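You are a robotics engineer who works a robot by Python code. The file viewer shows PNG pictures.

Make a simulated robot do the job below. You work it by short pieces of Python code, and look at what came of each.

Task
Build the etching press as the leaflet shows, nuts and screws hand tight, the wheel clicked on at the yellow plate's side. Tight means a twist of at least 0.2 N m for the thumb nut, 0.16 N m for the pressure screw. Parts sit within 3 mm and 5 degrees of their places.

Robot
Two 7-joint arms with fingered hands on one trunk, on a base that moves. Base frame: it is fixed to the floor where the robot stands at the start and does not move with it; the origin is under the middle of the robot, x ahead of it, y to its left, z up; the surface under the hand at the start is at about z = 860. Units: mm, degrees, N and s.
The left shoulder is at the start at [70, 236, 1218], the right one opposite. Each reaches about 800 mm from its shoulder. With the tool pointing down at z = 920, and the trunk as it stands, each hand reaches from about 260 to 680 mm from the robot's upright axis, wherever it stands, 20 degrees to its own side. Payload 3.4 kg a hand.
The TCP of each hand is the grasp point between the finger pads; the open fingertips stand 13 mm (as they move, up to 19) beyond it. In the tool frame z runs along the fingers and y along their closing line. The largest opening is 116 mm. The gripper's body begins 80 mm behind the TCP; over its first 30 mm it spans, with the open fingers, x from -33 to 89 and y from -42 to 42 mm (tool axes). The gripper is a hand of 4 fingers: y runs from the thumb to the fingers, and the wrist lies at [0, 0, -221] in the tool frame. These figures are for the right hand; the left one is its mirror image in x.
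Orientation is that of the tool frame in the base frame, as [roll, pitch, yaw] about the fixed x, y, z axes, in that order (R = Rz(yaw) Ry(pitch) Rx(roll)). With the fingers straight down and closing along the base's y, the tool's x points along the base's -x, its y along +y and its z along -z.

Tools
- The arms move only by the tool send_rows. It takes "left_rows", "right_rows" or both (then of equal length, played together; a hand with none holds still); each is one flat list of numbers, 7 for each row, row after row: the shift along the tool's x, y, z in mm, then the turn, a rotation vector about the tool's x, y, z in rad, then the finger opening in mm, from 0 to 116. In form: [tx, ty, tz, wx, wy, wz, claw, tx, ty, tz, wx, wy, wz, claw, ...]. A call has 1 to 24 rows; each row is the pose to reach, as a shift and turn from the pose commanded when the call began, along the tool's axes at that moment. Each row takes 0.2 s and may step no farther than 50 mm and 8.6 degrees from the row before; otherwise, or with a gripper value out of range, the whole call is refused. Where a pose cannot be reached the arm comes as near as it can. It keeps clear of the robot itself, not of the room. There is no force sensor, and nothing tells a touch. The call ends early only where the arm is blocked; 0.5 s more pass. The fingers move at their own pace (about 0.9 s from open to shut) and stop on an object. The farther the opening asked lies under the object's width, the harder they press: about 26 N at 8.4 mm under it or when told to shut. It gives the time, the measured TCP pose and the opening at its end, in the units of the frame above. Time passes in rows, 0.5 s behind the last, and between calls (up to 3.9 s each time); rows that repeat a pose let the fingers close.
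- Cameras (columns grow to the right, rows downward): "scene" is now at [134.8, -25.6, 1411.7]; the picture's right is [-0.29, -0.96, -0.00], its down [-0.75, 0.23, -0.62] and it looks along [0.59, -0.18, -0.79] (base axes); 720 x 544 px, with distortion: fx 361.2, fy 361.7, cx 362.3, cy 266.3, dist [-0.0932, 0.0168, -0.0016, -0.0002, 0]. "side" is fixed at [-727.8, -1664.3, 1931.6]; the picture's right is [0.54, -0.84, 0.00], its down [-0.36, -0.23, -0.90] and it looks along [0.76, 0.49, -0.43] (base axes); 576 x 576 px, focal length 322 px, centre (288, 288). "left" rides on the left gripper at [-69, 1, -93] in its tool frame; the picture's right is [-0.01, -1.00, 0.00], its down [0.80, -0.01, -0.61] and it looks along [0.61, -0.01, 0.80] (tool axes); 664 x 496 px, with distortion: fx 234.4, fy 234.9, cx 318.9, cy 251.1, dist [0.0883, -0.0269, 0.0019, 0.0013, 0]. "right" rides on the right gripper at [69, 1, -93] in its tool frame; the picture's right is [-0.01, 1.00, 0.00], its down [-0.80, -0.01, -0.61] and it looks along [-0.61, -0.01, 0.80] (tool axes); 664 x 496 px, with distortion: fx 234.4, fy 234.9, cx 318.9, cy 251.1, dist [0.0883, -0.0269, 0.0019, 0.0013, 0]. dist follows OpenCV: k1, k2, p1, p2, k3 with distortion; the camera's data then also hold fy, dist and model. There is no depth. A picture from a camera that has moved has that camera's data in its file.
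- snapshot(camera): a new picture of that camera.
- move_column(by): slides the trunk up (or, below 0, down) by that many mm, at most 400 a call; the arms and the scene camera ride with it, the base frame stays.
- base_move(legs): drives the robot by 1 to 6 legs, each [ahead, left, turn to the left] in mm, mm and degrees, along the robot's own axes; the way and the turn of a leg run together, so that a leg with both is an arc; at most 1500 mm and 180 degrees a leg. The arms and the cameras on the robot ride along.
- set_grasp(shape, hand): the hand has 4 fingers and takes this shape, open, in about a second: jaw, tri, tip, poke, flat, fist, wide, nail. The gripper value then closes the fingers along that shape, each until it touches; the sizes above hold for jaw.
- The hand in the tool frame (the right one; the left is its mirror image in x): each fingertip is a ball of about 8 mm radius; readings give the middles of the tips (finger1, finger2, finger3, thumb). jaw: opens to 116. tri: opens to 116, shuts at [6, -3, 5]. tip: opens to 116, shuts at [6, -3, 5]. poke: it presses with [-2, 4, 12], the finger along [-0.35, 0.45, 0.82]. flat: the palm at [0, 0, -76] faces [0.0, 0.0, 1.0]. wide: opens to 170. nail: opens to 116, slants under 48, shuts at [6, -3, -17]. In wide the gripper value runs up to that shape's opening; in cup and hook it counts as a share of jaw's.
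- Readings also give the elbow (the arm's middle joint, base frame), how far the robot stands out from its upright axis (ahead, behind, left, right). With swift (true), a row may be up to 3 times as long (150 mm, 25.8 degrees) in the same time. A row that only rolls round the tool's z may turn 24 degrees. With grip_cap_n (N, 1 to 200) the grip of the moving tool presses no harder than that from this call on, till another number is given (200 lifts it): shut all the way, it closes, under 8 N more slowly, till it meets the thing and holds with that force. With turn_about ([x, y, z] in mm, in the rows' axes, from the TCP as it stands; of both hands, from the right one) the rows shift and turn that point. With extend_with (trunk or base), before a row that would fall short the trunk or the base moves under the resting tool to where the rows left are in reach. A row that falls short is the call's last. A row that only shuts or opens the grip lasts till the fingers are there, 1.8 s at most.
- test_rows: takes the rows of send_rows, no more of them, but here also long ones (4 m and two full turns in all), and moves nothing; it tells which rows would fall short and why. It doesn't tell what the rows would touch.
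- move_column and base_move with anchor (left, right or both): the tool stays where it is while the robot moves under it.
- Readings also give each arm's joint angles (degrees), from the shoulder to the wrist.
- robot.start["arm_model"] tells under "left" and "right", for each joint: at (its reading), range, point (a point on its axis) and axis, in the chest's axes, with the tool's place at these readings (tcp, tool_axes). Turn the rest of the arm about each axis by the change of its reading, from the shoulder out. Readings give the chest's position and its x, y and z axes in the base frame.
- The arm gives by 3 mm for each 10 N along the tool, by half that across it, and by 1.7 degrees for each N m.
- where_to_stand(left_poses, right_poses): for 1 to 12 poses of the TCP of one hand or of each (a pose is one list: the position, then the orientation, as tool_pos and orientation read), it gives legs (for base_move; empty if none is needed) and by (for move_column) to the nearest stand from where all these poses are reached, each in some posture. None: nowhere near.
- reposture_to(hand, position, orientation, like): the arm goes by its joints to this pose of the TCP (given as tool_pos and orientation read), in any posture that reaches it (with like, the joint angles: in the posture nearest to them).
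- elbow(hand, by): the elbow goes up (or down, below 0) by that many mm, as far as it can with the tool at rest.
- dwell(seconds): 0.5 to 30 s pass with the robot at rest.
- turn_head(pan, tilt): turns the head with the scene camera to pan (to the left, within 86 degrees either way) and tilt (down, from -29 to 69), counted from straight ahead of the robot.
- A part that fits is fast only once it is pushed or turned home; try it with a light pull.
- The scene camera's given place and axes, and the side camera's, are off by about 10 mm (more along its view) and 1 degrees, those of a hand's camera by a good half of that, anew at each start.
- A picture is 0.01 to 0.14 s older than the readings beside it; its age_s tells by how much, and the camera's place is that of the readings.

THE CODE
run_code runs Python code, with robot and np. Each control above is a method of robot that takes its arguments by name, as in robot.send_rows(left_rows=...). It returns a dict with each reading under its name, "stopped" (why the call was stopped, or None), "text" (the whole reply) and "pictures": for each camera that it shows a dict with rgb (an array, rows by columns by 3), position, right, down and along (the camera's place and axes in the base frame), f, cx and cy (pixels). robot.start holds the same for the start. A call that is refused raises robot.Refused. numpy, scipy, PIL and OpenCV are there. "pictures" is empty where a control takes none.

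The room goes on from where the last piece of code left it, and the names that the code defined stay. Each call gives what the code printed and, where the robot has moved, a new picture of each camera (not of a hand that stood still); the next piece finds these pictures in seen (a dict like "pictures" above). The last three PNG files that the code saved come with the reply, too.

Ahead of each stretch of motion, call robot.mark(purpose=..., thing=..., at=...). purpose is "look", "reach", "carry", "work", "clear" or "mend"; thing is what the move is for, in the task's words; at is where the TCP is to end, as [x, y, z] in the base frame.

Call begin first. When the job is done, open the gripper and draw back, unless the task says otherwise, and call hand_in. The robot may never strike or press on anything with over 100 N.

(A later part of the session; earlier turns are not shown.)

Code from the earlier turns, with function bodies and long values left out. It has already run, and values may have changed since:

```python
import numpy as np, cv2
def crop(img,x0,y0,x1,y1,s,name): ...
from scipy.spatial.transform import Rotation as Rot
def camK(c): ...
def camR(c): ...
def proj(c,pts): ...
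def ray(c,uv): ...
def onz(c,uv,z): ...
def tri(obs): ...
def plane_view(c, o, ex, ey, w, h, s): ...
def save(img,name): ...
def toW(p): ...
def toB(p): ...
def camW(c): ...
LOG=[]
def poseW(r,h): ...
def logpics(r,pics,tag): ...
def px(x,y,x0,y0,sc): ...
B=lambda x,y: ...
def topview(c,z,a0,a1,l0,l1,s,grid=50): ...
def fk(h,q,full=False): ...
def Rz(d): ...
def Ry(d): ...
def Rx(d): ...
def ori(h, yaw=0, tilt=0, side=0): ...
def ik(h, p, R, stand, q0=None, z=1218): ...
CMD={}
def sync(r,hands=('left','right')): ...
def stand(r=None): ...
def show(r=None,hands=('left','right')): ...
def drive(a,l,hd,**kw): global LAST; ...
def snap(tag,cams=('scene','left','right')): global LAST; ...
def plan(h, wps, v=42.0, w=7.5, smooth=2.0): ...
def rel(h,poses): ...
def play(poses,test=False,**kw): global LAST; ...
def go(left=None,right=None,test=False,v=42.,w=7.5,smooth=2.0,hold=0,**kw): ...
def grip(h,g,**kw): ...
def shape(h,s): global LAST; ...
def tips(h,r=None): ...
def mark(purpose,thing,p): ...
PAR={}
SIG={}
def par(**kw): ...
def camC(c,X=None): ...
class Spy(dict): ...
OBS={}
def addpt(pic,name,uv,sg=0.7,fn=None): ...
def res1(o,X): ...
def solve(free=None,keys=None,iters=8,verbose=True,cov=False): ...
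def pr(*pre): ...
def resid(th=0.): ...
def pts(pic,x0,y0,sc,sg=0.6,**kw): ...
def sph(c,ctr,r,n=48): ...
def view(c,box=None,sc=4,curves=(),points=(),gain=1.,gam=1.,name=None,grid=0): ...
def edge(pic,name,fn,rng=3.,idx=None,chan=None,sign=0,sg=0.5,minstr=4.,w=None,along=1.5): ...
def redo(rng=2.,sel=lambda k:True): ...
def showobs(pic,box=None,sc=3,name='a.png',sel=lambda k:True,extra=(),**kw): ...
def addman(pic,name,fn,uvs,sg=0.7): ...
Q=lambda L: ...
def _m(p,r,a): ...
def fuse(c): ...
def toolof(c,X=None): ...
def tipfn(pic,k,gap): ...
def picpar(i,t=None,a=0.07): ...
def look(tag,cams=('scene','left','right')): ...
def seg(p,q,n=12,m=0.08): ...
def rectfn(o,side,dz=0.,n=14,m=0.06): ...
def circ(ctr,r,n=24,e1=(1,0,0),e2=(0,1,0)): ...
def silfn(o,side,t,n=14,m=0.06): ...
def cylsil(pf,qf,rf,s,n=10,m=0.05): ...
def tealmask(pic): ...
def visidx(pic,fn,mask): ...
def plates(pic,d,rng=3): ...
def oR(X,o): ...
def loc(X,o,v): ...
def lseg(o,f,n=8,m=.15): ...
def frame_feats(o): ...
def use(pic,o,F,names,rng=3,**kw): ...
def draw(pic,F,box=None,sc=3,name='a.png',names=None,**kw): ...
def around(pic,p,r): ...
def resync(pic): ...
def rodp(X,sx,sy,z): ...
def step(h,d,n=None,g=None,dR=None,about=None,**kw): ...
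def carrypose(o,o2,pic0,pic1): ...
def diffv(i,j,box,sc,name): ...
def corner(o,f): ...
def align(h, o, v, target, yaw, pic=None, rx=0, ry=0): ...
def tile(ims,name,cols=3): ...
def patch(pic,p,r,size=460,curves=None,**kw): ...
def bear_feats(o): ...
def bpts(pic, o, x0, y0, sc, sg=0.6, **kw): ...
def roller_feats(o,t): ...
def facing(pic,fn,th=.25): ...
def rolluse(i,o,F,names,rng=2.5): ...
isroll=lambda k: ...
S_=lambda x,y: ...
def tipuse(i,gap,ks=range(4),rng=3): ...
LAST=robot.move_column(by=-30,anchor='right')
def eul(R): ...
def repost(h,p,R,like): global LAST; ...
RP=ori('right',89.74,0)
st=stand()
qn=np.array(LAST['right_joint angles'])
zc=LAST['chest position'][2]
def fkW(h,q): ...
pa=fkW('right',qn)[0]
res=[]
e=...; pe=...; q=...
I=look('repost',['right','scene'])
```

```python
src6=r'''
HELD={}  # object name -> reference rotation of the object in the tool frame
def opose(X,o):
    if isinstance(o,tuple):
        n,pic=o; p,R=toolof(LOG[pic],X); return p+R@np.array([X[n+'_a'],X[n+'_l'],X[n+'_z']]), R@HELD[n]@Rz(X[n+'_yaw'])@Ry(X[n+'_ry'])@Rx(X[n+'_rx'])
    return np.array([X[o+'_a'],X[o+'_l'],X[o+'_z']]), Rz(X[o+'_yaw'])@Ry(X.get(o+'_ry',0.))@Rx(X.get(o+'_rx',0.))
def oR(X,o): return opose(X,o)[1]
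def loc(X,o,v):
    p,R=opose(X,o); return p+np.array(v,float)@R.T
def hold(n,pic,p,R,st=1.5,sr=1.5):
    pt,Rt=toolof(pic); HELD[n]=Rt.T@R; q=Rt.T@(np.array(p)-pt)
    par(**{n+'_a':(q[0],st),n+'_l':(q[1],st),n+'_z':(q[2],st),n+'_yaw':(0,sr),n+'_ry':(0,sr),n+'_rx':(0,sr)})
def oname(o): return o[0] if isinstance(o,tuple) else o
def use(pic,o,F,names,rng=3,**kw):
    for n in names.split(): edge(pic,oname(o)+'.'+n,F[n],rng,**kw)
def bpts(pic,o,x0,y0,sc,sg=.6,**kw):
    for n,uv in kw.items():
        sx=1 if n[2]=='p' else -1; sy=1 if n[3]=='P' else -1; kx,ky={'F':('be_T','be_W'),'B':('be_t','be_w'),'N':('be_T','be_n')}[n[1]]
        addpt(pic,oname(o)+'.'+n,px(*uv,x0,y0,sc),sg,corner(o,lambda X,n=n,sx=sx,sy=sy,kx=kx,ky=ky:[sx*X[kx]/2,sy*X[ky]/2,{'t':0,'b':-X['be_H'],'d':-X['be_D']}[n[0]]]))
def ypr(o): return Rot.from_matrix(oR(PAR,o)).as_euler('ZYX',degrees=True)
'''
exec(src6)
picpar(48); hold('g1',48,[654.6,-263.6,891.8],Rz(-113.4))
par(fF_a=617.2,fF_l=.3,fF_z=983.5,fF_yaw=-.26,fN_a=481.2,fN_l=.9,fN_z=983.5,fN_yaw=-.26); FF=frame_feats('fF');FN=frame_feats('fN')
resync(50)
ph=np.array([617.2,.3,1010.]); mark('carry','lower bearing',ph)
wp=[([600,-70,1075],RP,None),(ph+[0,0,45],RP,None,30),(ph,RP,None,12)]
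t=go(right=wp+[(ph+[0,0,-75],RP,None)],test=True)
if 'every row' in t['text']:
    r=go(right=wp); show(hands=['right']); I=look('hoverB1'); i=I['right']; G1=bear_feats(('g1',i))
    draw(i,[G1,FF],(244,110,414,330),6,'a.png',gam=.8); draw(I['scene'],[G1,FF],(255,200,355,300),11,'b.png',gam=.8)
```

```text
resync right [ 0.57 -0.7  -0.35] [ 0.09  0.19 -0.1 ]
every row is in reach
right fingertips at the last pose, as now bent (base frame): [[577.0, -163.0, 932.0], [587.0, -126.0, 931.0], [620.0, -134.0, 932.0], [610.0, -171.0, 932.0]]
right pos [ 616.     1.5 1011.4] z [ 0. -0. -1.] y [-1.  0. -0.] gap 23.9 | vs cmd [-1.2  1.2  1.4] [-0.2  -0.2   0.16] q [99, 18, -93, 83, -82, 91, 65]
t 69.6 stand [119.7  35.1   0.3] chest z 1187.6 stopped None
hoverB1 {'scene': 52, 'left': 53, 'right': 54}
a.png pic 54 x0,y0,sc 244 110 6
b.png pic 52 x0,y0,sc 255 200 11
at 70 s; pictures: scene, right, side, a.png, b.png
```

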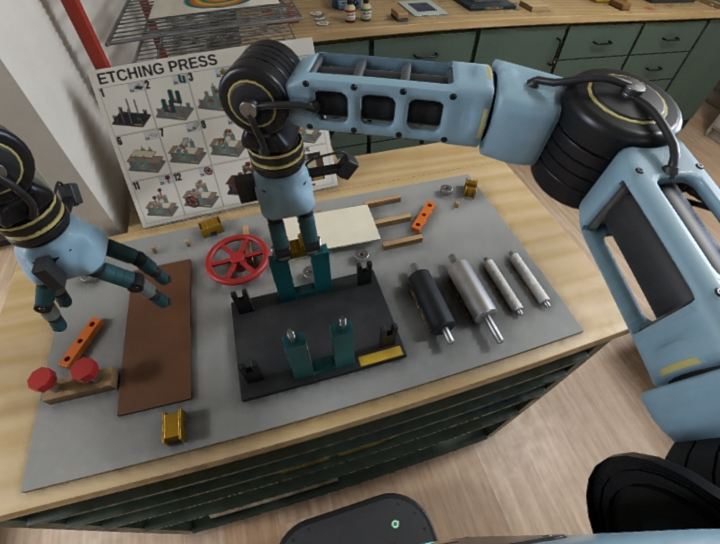

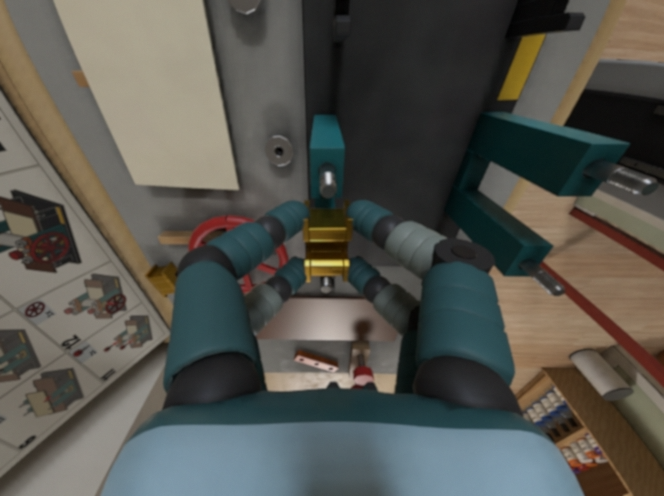

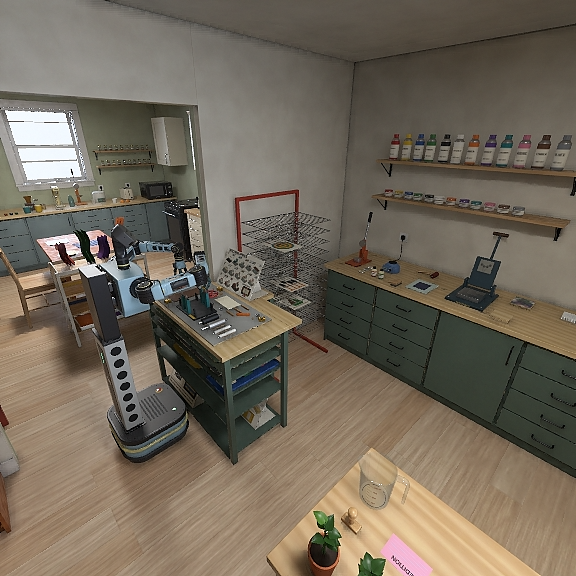

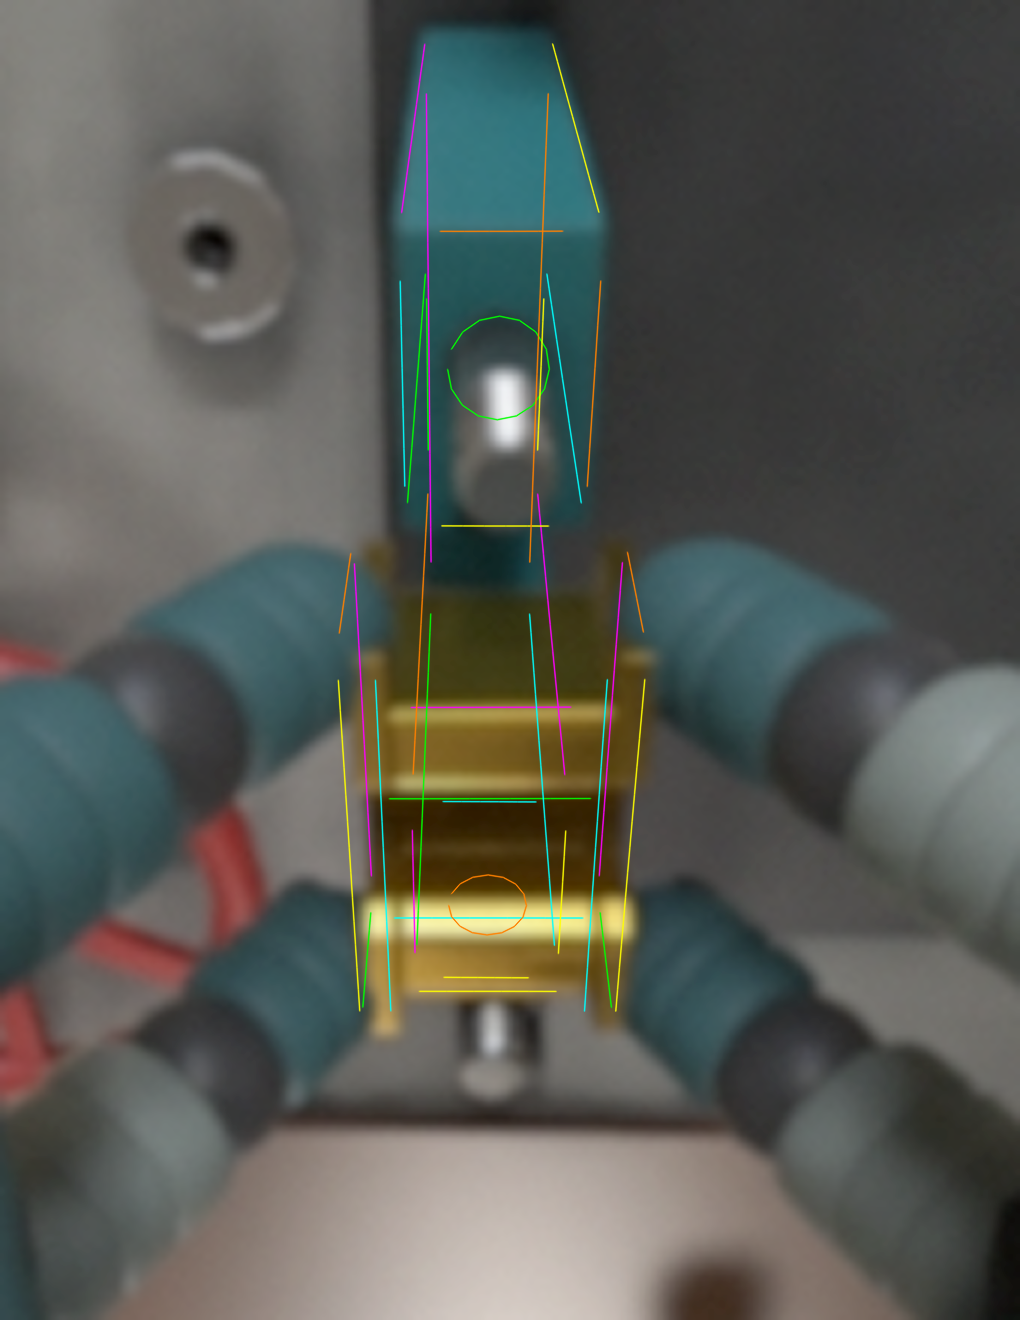

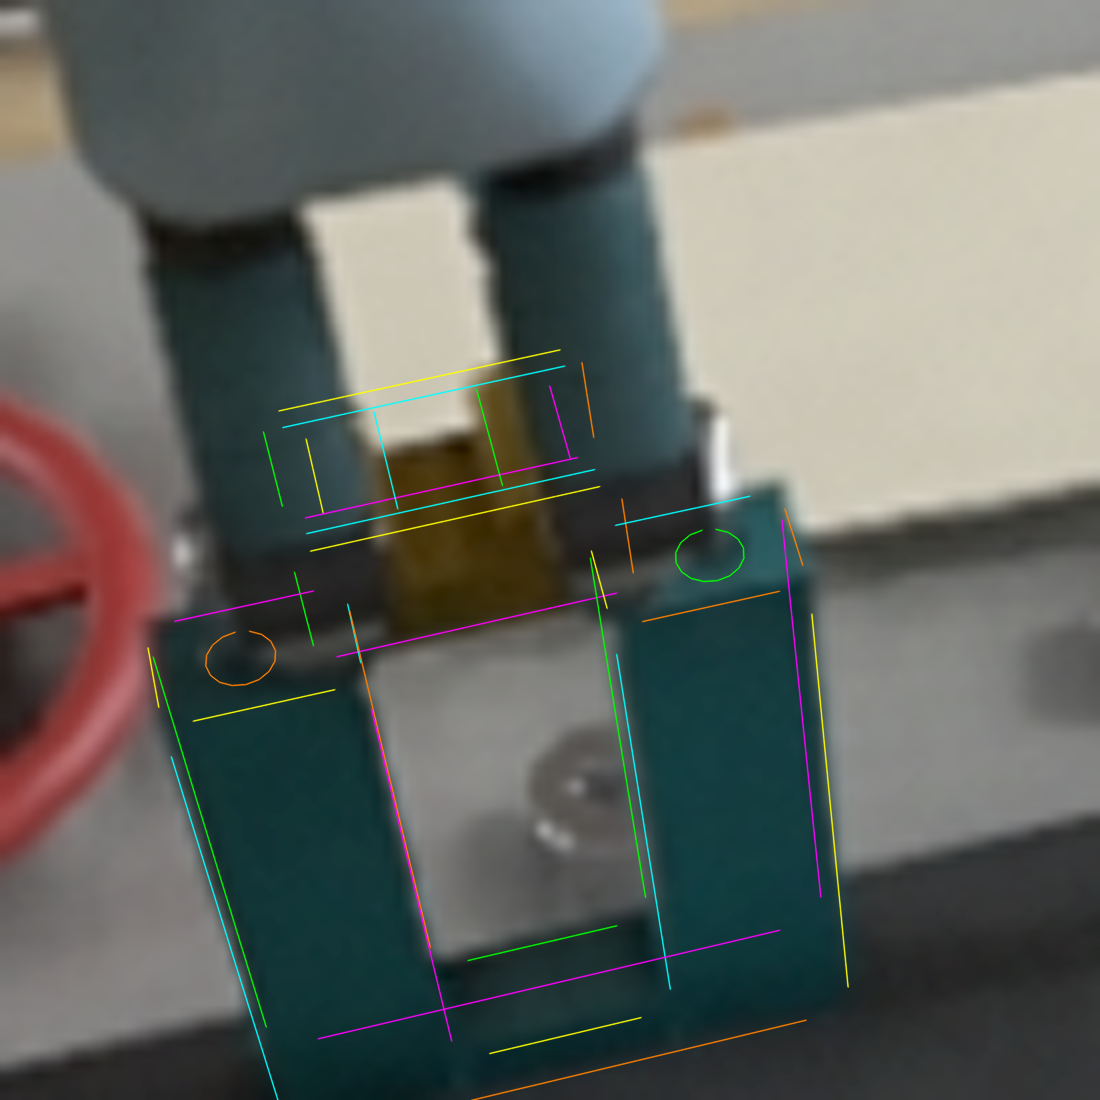

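```python
_bf=bear_feats
def bear_feats(o):
    F=_bf(o)
    for sy,yn in((1,'P'),(-1,'M')):
        F['low'+yn]=lseg(o,lambda X,sy=sy:([-X['be_t']/2,sy*X['be_w']/2,-X['be_H']],[X['be_t']/2,sy*X['be_w']/2,-X['be_H']]),6,.15)
        for sx,xn in((1,'p'),(-1,'m')):
            F['ear'+xn+yn]=lseg(o,lambda X,sx=sx,sy=sy:([sx*X['be_t']/2,sy*X['be_w']/2,0],[sx*X['be_t']/2,sy*X['be_W']/2,0]),4,.3)
            F['lear'+xn+yn]=lseg(o,lambda X,sx=sx,sy=sy:([sx*X['be_t']/2,sy*X['be_w']/2,-X['be_H']],[sx*X['be_t']/2,sy*X['be_W']/2,-X['be_H']]),4,.3)
    return F
for o in('fF','fN'): par(**{o+'_rx':(0,.25),o+'_ry':(0,.3)})
i=54
bpts(i,('g1',i),244,110,6,sg=.7,bFpM=(365,543),bFmM=(630,540),tFpM=(353,652),tFmM=(657,652),tFpP=(372,1038),tFmP=(622,1035))
bpts(50,('g1',50),244,186,5,sg=.7,bFpM=(305,72),bFmM=(530,72),tFpM=(300,163),tFmM=(543,162),tFpP=(312,480),tFmP=(522,480))
bpts(49,('g1',49),244,186,5,sg=.7,bFpM=(306,72),bFmM=(530,70),tFpP=(313,475),tFmP=(523,476))
solve(lambda k:k.startswith('g1'))
for j in (48,49,50,54): picpar(j); use(j,('g1',j),bear_feats(('g1',j)),'endP lowM earpP earmP learpM learmM',2.5,along=.5)
use(54,('g1',54),bear_feats(('g1',54)),'endM',2)
use(i,'fF',FF,'vOFR vONR topOR topFR topNR topIR',2.5,minstr=2)
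use(i,'fN',FN,'vOFR vONR topNR topIR vINR vINL vOFL topOL',3.5,minstr=2)
plates(i,dict(felt='NFL',base='F',yel='NFL'),3)
for j in (52,51,40):
    use(j,'fF',FF,'vONL vOFR sillF vINR vIFL',2);use(j,'fN',FN,'vONL vOFR vINR vIFL sillF botN',2,minstr=2)
    if j>50: plates(j,dict(mat='NLR',bed='NR',base='NLR',yel='NFLR',felt='FR'),3)
pts(i,244,110,6,.6,nutA=(209,248))
addpt(i,'rodtipFL',px(493,1078,244,110,6),.7,lambda X,c:rodp(X,1,1,X['rod_z'])[None]);addpt(i,'rodtipFR',px(505,487,244,110,6),.7,lambda X,c:rodp(X,1,-1,X['rod_z'])[None])
use(52,('g1',54),bear_feats(('g1',54)),'botm botp',0.1); 
for k in [k for k in OBS if k[0]==52 and k[1].startswith('g1')]: del OBS[k]
solve();redo(1.5,lambda k:k[0]>=48);solve()
pr('g1','fF','fN','be_','right','p54')
o=('g1',54); print(loc(PAR,o,[0,0,-PAR['be_H']])-loc(PAR,'fF',[0,0,0]),ypr(o))
showobs(i,(244,110,414,330),6,'a.png',gam=.8);draw(52,[bear_feats(o),FF],(255,200,355,300),11,'b.png',gam=.8);
```

```text
rms px 0.502 n 6
rms px 0.511 n 381
rms px 0.495 n 381
g1 a=0.05(0.38) l=0.22(0.14) z=-3.49(0.58) yaw=-0.01(0.29) ry=0.13(0.49) rx=1.16(0.41)
fF a=617.34(0.40) l=0.01(0.25) z=985.29(0.70) yaw=-0.23(0.53) rx=-0.30(0.18) ry=-0.12(0.18)
fN a=481.44(0.37) l=1.19(0.25) z=984.82(0.53) yaw=-0.76(0.27) rx=0.08(0.13) ry=-0.37(0.23)
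be_ T=24.72(0.15) t=19.36(0.13) W=41.99(0.19) w=31.86(0.18) H=20.84(0.26) n=14.25(0.43) D=9.47(0.74)
right 0=-4.26(0.15) 1=-0.90(0.29) 2=-12.90(0.40) 3=-0.22(0.05) 4=0.02(0.04) 5=-0.38(0.04)
p54 0=-0.17(0.29) 1=0.21(0.27) 2=-0.10(0.31) 3=0.01(0.06) 4=-0.02(0.05) 5=0.05(0.05)
[-0.38  2.12  7.94] [0.06 0.16 0.98]
a.png pic 54 x0,y0,sc 244 110 6
b.png pic 52 x0,y0,sc 255 200 11
at 70 s; pictures: a.png, b.png
```

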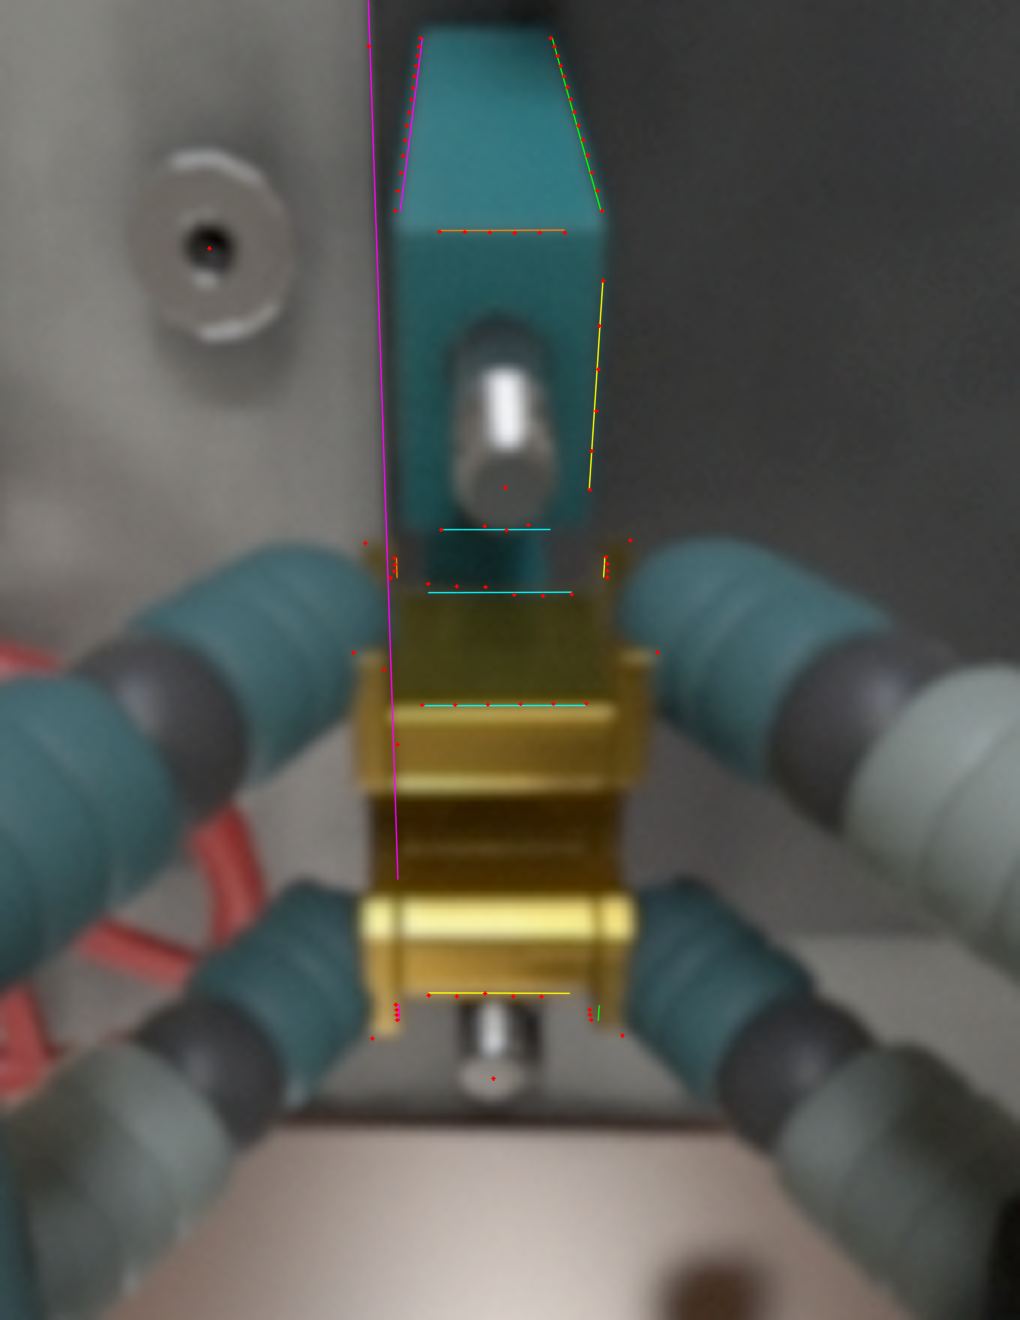

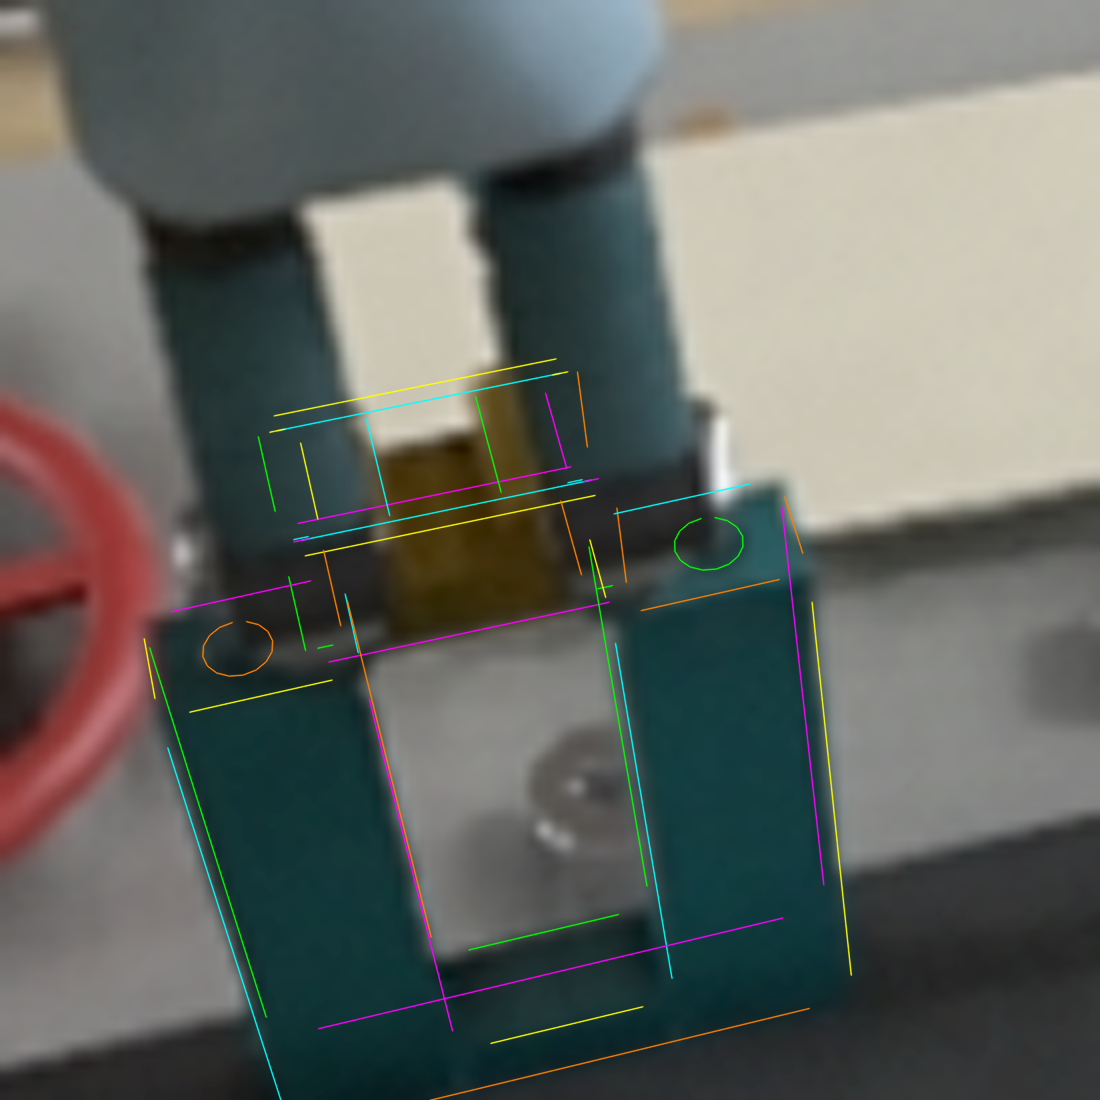

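```python
pr('mat_z','base_z','rod_z','U1_z','fr_H')
par(be_H=(22,.15),be_n=(13.3,.2)); SIG['g1_rx']=.6; solve(verbose=False); pr('g1')
o=('g1',54); d=loc(PAR,o,[0,0,-PAR['be_H']])-loc(PAR,'fF',[0,0,0]); print(d,ypr(o))
p1,R1=align('right',o,[0,0,-PAR['be_H']],loc(PAR,'fF',[0,0,1.5]),-.25); print(p1-CMD['right'][0])
r=go(right=[(p1,R1,None,4)],smooth=1); show(hands=['right'])
I=look('hoverB1b',['right','scene']); i=I['right']
def fitR(i,fo,F,other=None):
    use(i,fo,F,'vOFR vONR topOR topFR topNR',2.5,minstr=2)
    if other: use(i,other[0],other[1],'vOFR vONR topNR topIR vINR vINL vOFL topOL',2.5,minstr=2)
fitR(i,'fF',FF,('fN',FN)); plates(i,dict(felt='NFL',base='F',yel='NFL'),3)
f=lambda k:k.startswith(f'p{i}_'); solve(f);redo(1.5,lambda k:k[0]==i);solve(f)
o=('g1',i); print(loc(PAR,o,[0,0,-PAR['be_H']])-loc(PAR,'fF',[0,0,0]),ypr(o))
tile([view(i,(284,150,374,260),7,gam=.7),draw(i,[bear_feats(o),FF],(284,150,374,260),7,None,gam=.7)],'a.png',2)
```

```text
mat_z =868.92(0.49)
base_z =881.35(0.49)
rod_z =1011.34(0.54)
U1_z =891.80(0.75)
fr_H =101.28(0.33)
g1 a=-0.42(0.36) l=0.24(0.14) z=-2.99(0.56) yaw=-0.01(0.29) ry=0.17(0.47) rx=1.38(0.32)
[-0.42  2.69  6.55] [0.06 0.21 1.21]
[ 0.35 -2.3  -5.  ]
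right pos [ 617.7   -1.5 1005.3] z [ 0.01 -0.02 -1.  ] y [-1.    0.01 -0.01] gap 23.9 | vs cmd [0.2 0.5 0.3] [-0.19 -0.09  0.08] q [98, 18, -94, 83, -83, 91, 66]
t 70.8 stand [119.7  35.1   0.3] chest z 1187.6 stopped None
hoverB1b {'right': 55, 'scene': 56}
rms px 0.463 n 6
rms px 0.403 n 6
[-0.15 -0.5   1.2 ] [-0.31  0.11  0.01]
at 71 s; pictures: scene, right, side, a.png
```

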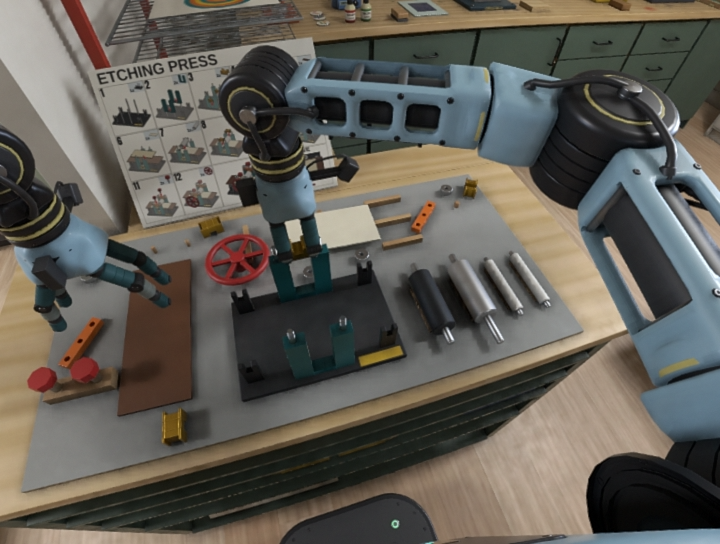

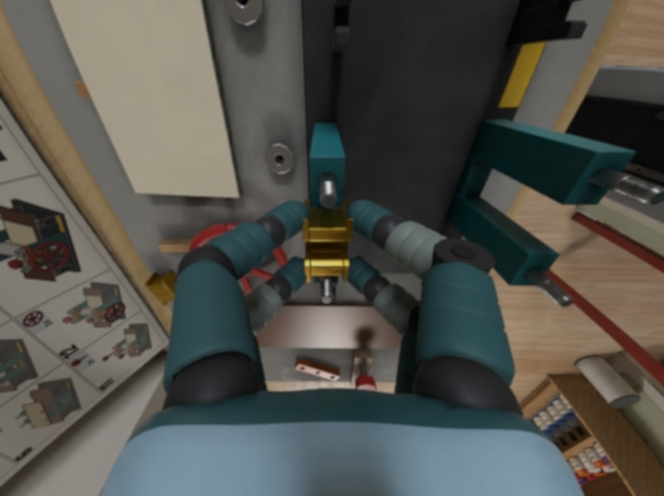

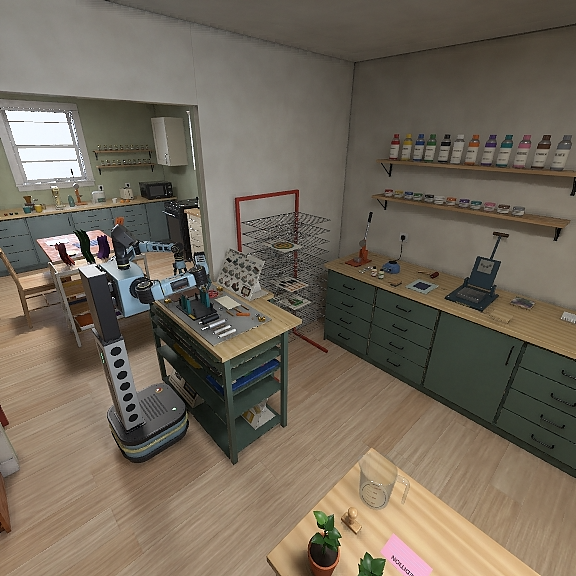

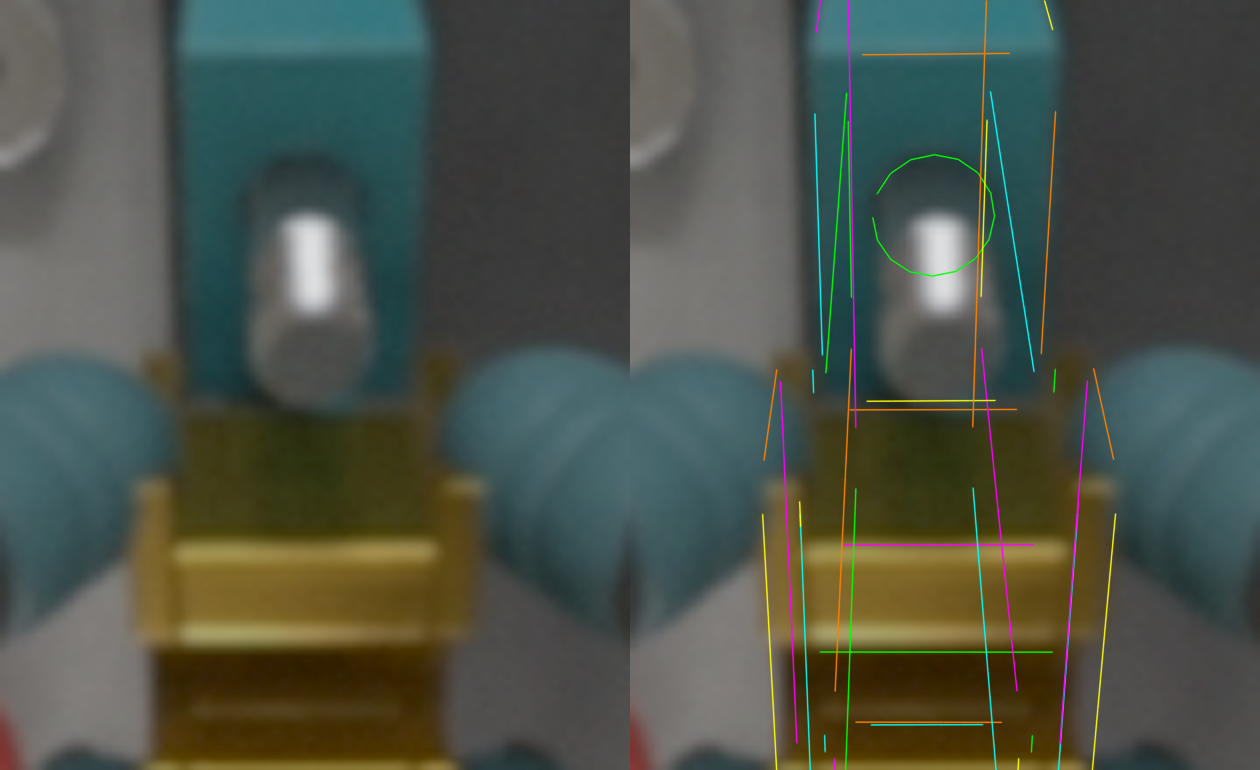

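```python
p0=CMD['right'][0].copy()
r=go(right=[(p0+[.1,.4,-.4],None,None,1),(p0+[.1,.4,-8],None,None,2.5)],smooth=1); show(hands=['right']); print(r['right_fingertips'])
I=look('insB1',['right']); i=I['right']
tile([view(55,(284,150,374,300),6,gam=.7),view(i,(284,150,374,300),6,gam=.7)],'a.png',2)
```

```text
right pos [618.2  -0.7 997. ] z [ 0.01 -0.02 -1.  ] y [-1.    0.01 -0.01] gap 23.9 | vs cmd [0.6 0.9 0. ] [-0.19 -0.09  0.08] q [98, 18, -94, 83, -84, 90, 66]
t 72.8 stand [119.7  35.1   0.3] chest z 1187.6 stopped None
[[20.2, 16.6, 2.9], [-18.9, 17.2, 3.9], [-18.8, -16.8, 3.2], [18.9, -17.4, 3.3]]
insB1 {'right': 57}
at 73 s; pictures: scene, right, side, a.png
```

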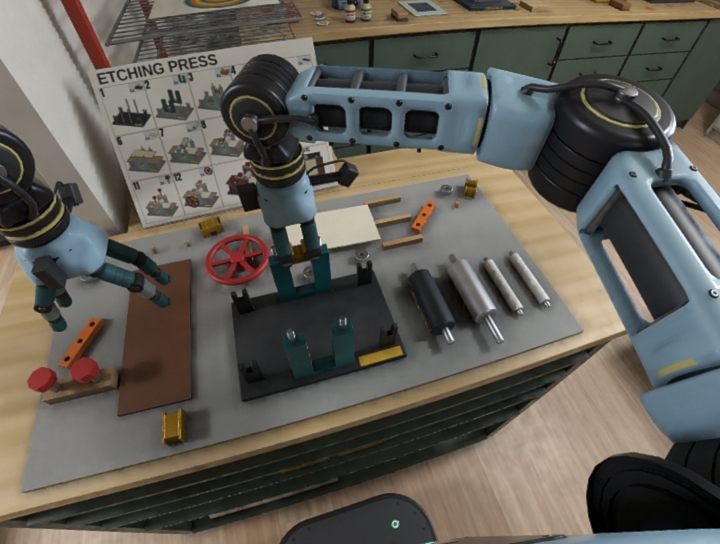

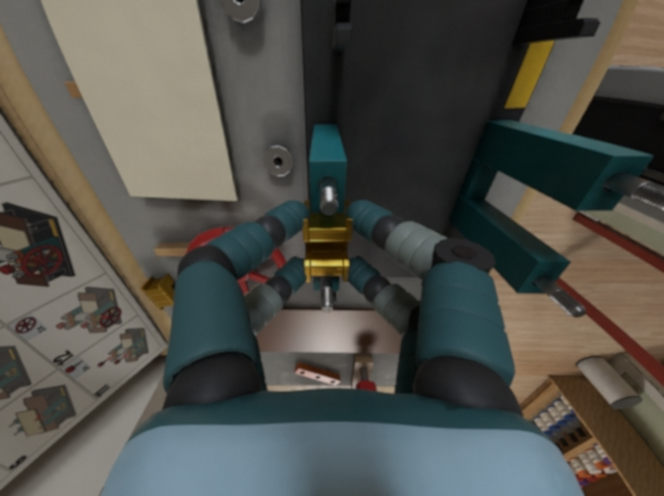

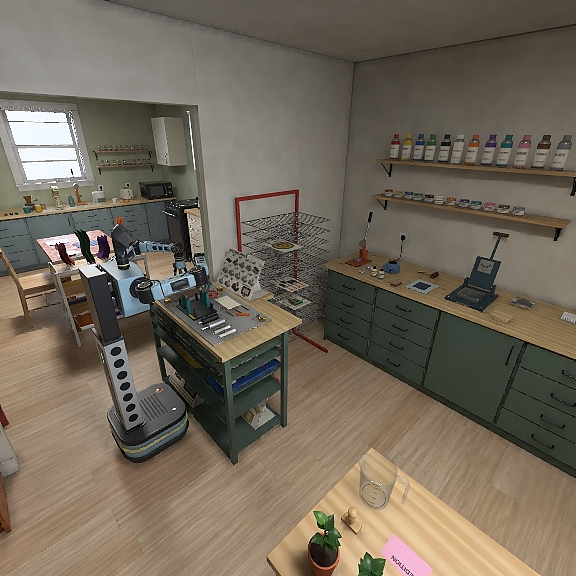

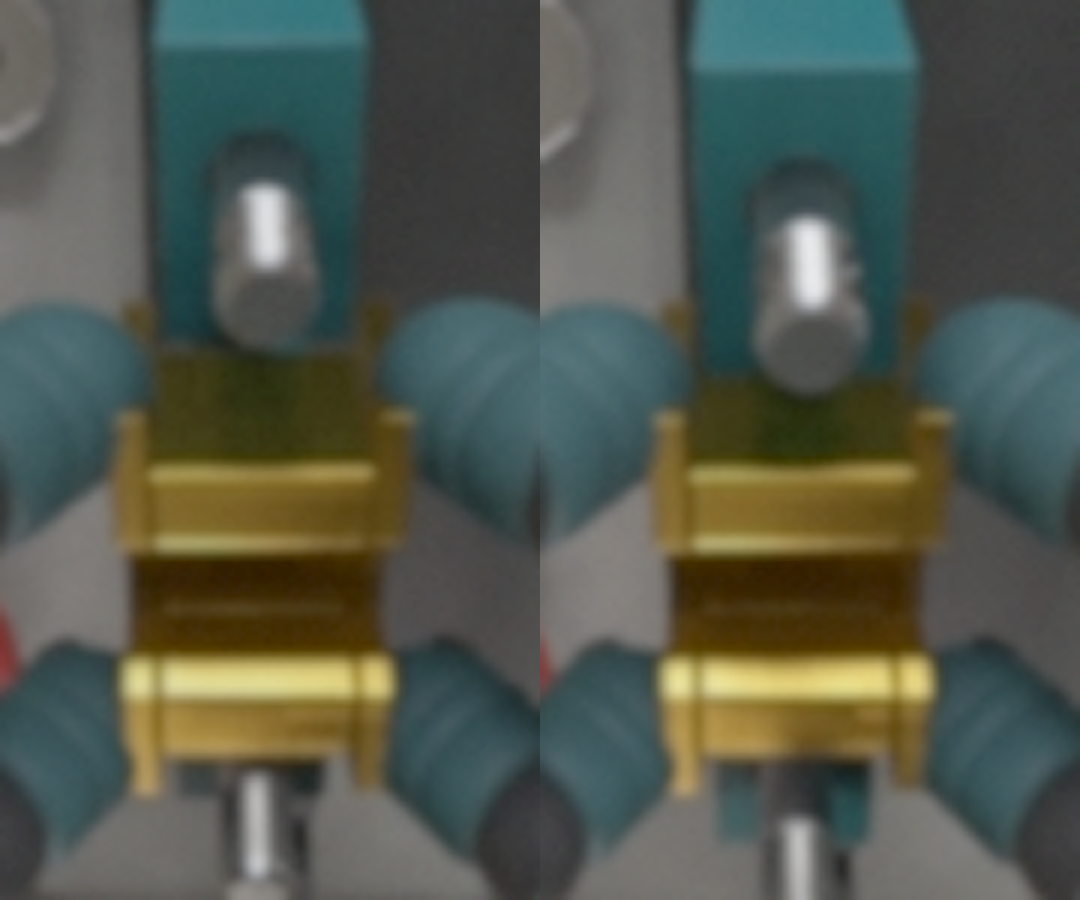

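```python
r=step('right',[0,0,-55],v=8,smooth=1.5); show(hands=['right']); print(r['right_fingertips'])
I=look('downB1',['right','scene']); i=I['right']
view(i,(224,130,434,420),4,gam=.7,name='a.png');view(I['scene'],(240,170,380,320),7,gam=.7,name='b.png');
```

```text
right pos [616.   -0.8 943.2] z [ 0.   -0.02 -1.  ] y [-1.    0.01 -0.  ] gap 23.9 | vs cmd [-1.7  0.8  1.2] [-0.19  0.01  0.07] q [93, 18, -98, 83, -88, 85, 66]
t 75.1 stand [119.7  35.1   0.3] chest z 1187.6 stopped None
[[20.2, 16.6, 2.9], [-18.9, 17.2, 3.9], [-18.8, -16.8, 3.2], [18.9, -17.4, 3.3]]
downB1 {'right': 58, 'scene': 59}
a.png pic 58 x0,y0,sc 224 130 4
b.png pic 59 x0,y0,sc 240 170 7
at 75 s; pictures: scene, right, side, a.png, b.png
```

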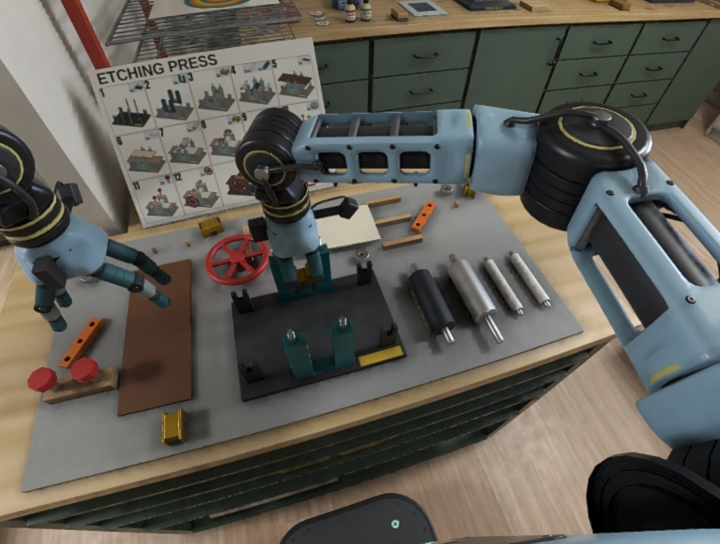

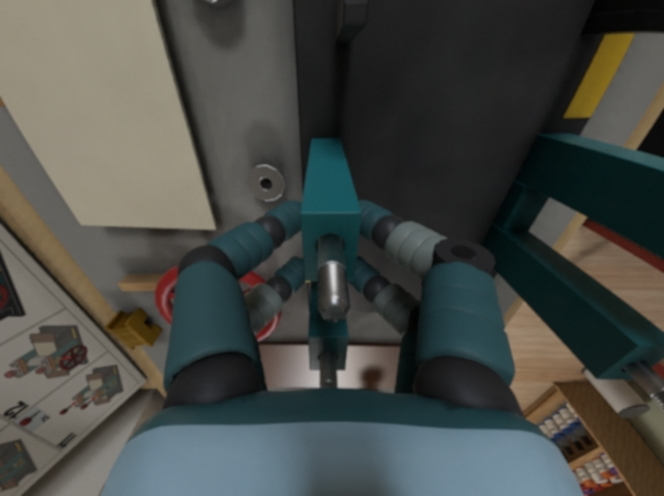

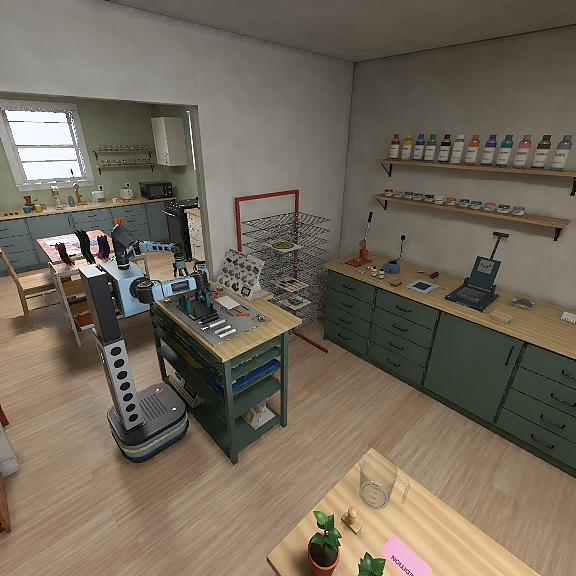

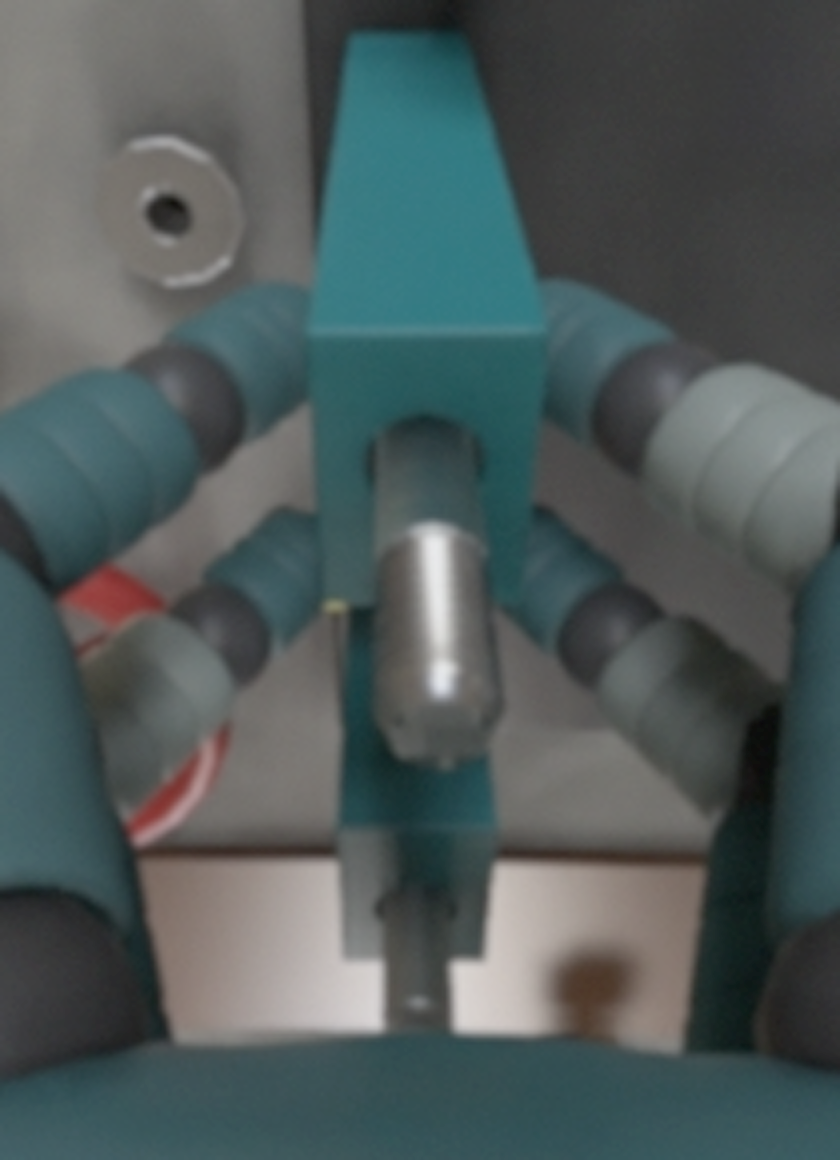

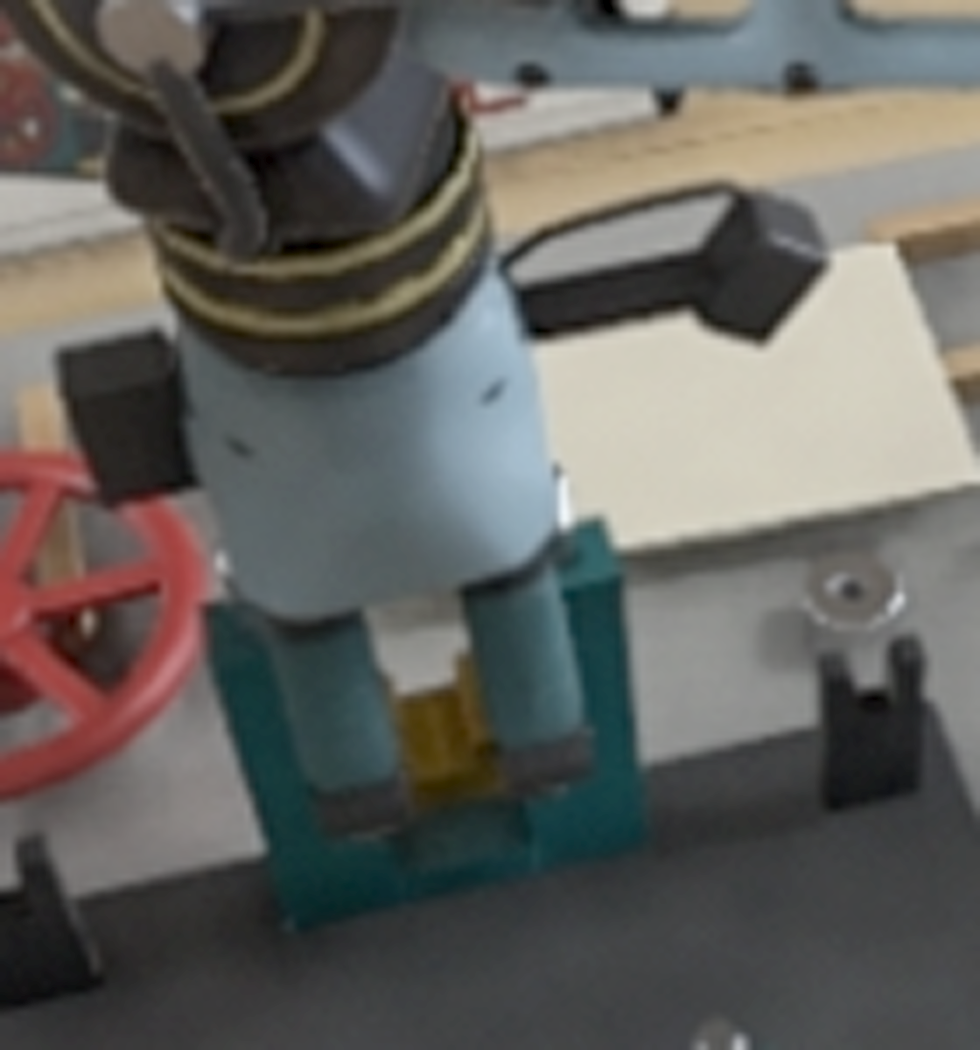

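```python
r=step('right',[0,0,-8],v=4,smooth=1); show(hands=['right'])
p0,R_,_=CMD['right']; mark('clear','lower bearing',p0+[0,0,100])
r=play({'right':[(p0,R_,g) for g in (22,26,30,34,40)]}); show(hands=['right']); print(r['right_fingertips'])
I=look('relB1',['right','scene'])
par(sF_a=617.3,sF_l=.2,sF_z=916.3,sF_yaw=-.25); SF=bear_feats('sF')
draw(I['scene'],SF,(260,230,350,310),10,'a.png',gam=.7);
```

```text
right pos [617.7  -1.7 934.4] z [ 0.01 -0.02 -1.  ] y [-1.    0.01 -0.01] gap 23.9 | vs cmd [ 0.  -0.1  0.4] [-0.19 -0.09  0.08] q [92, 18, -98, 83, -88, 84, 66]
t 76.0 stand [119.7  35.1   0.3] chest z 1187.6 stopped None
right pos [617.5  -1.7 934.2] z [ 0.01 -0.02 -1.  ] y [-1.    0.01 -0.01] gap 40.0 | vs cmd [-0.1 -0.1  0.2] [-0.19 -0.09  0.08] q [92, 18, -98, 83, -88, 84, 66]
t 77.7 stand [119.7  35.1   0.3] chest z 1187.6 stopped None
[[19.6, 26.6, 3.4], [-18.9, 26.5, 3.2], [-18.8, -28.2, 4.0], [19.0, -28.0, 3.7]]
relB1 {'right': 60, 'scene': 61}
a.png pic 61 x0,y0,sc 260 230 10
at 78 s; pictures: scene, right, side, a.png
```

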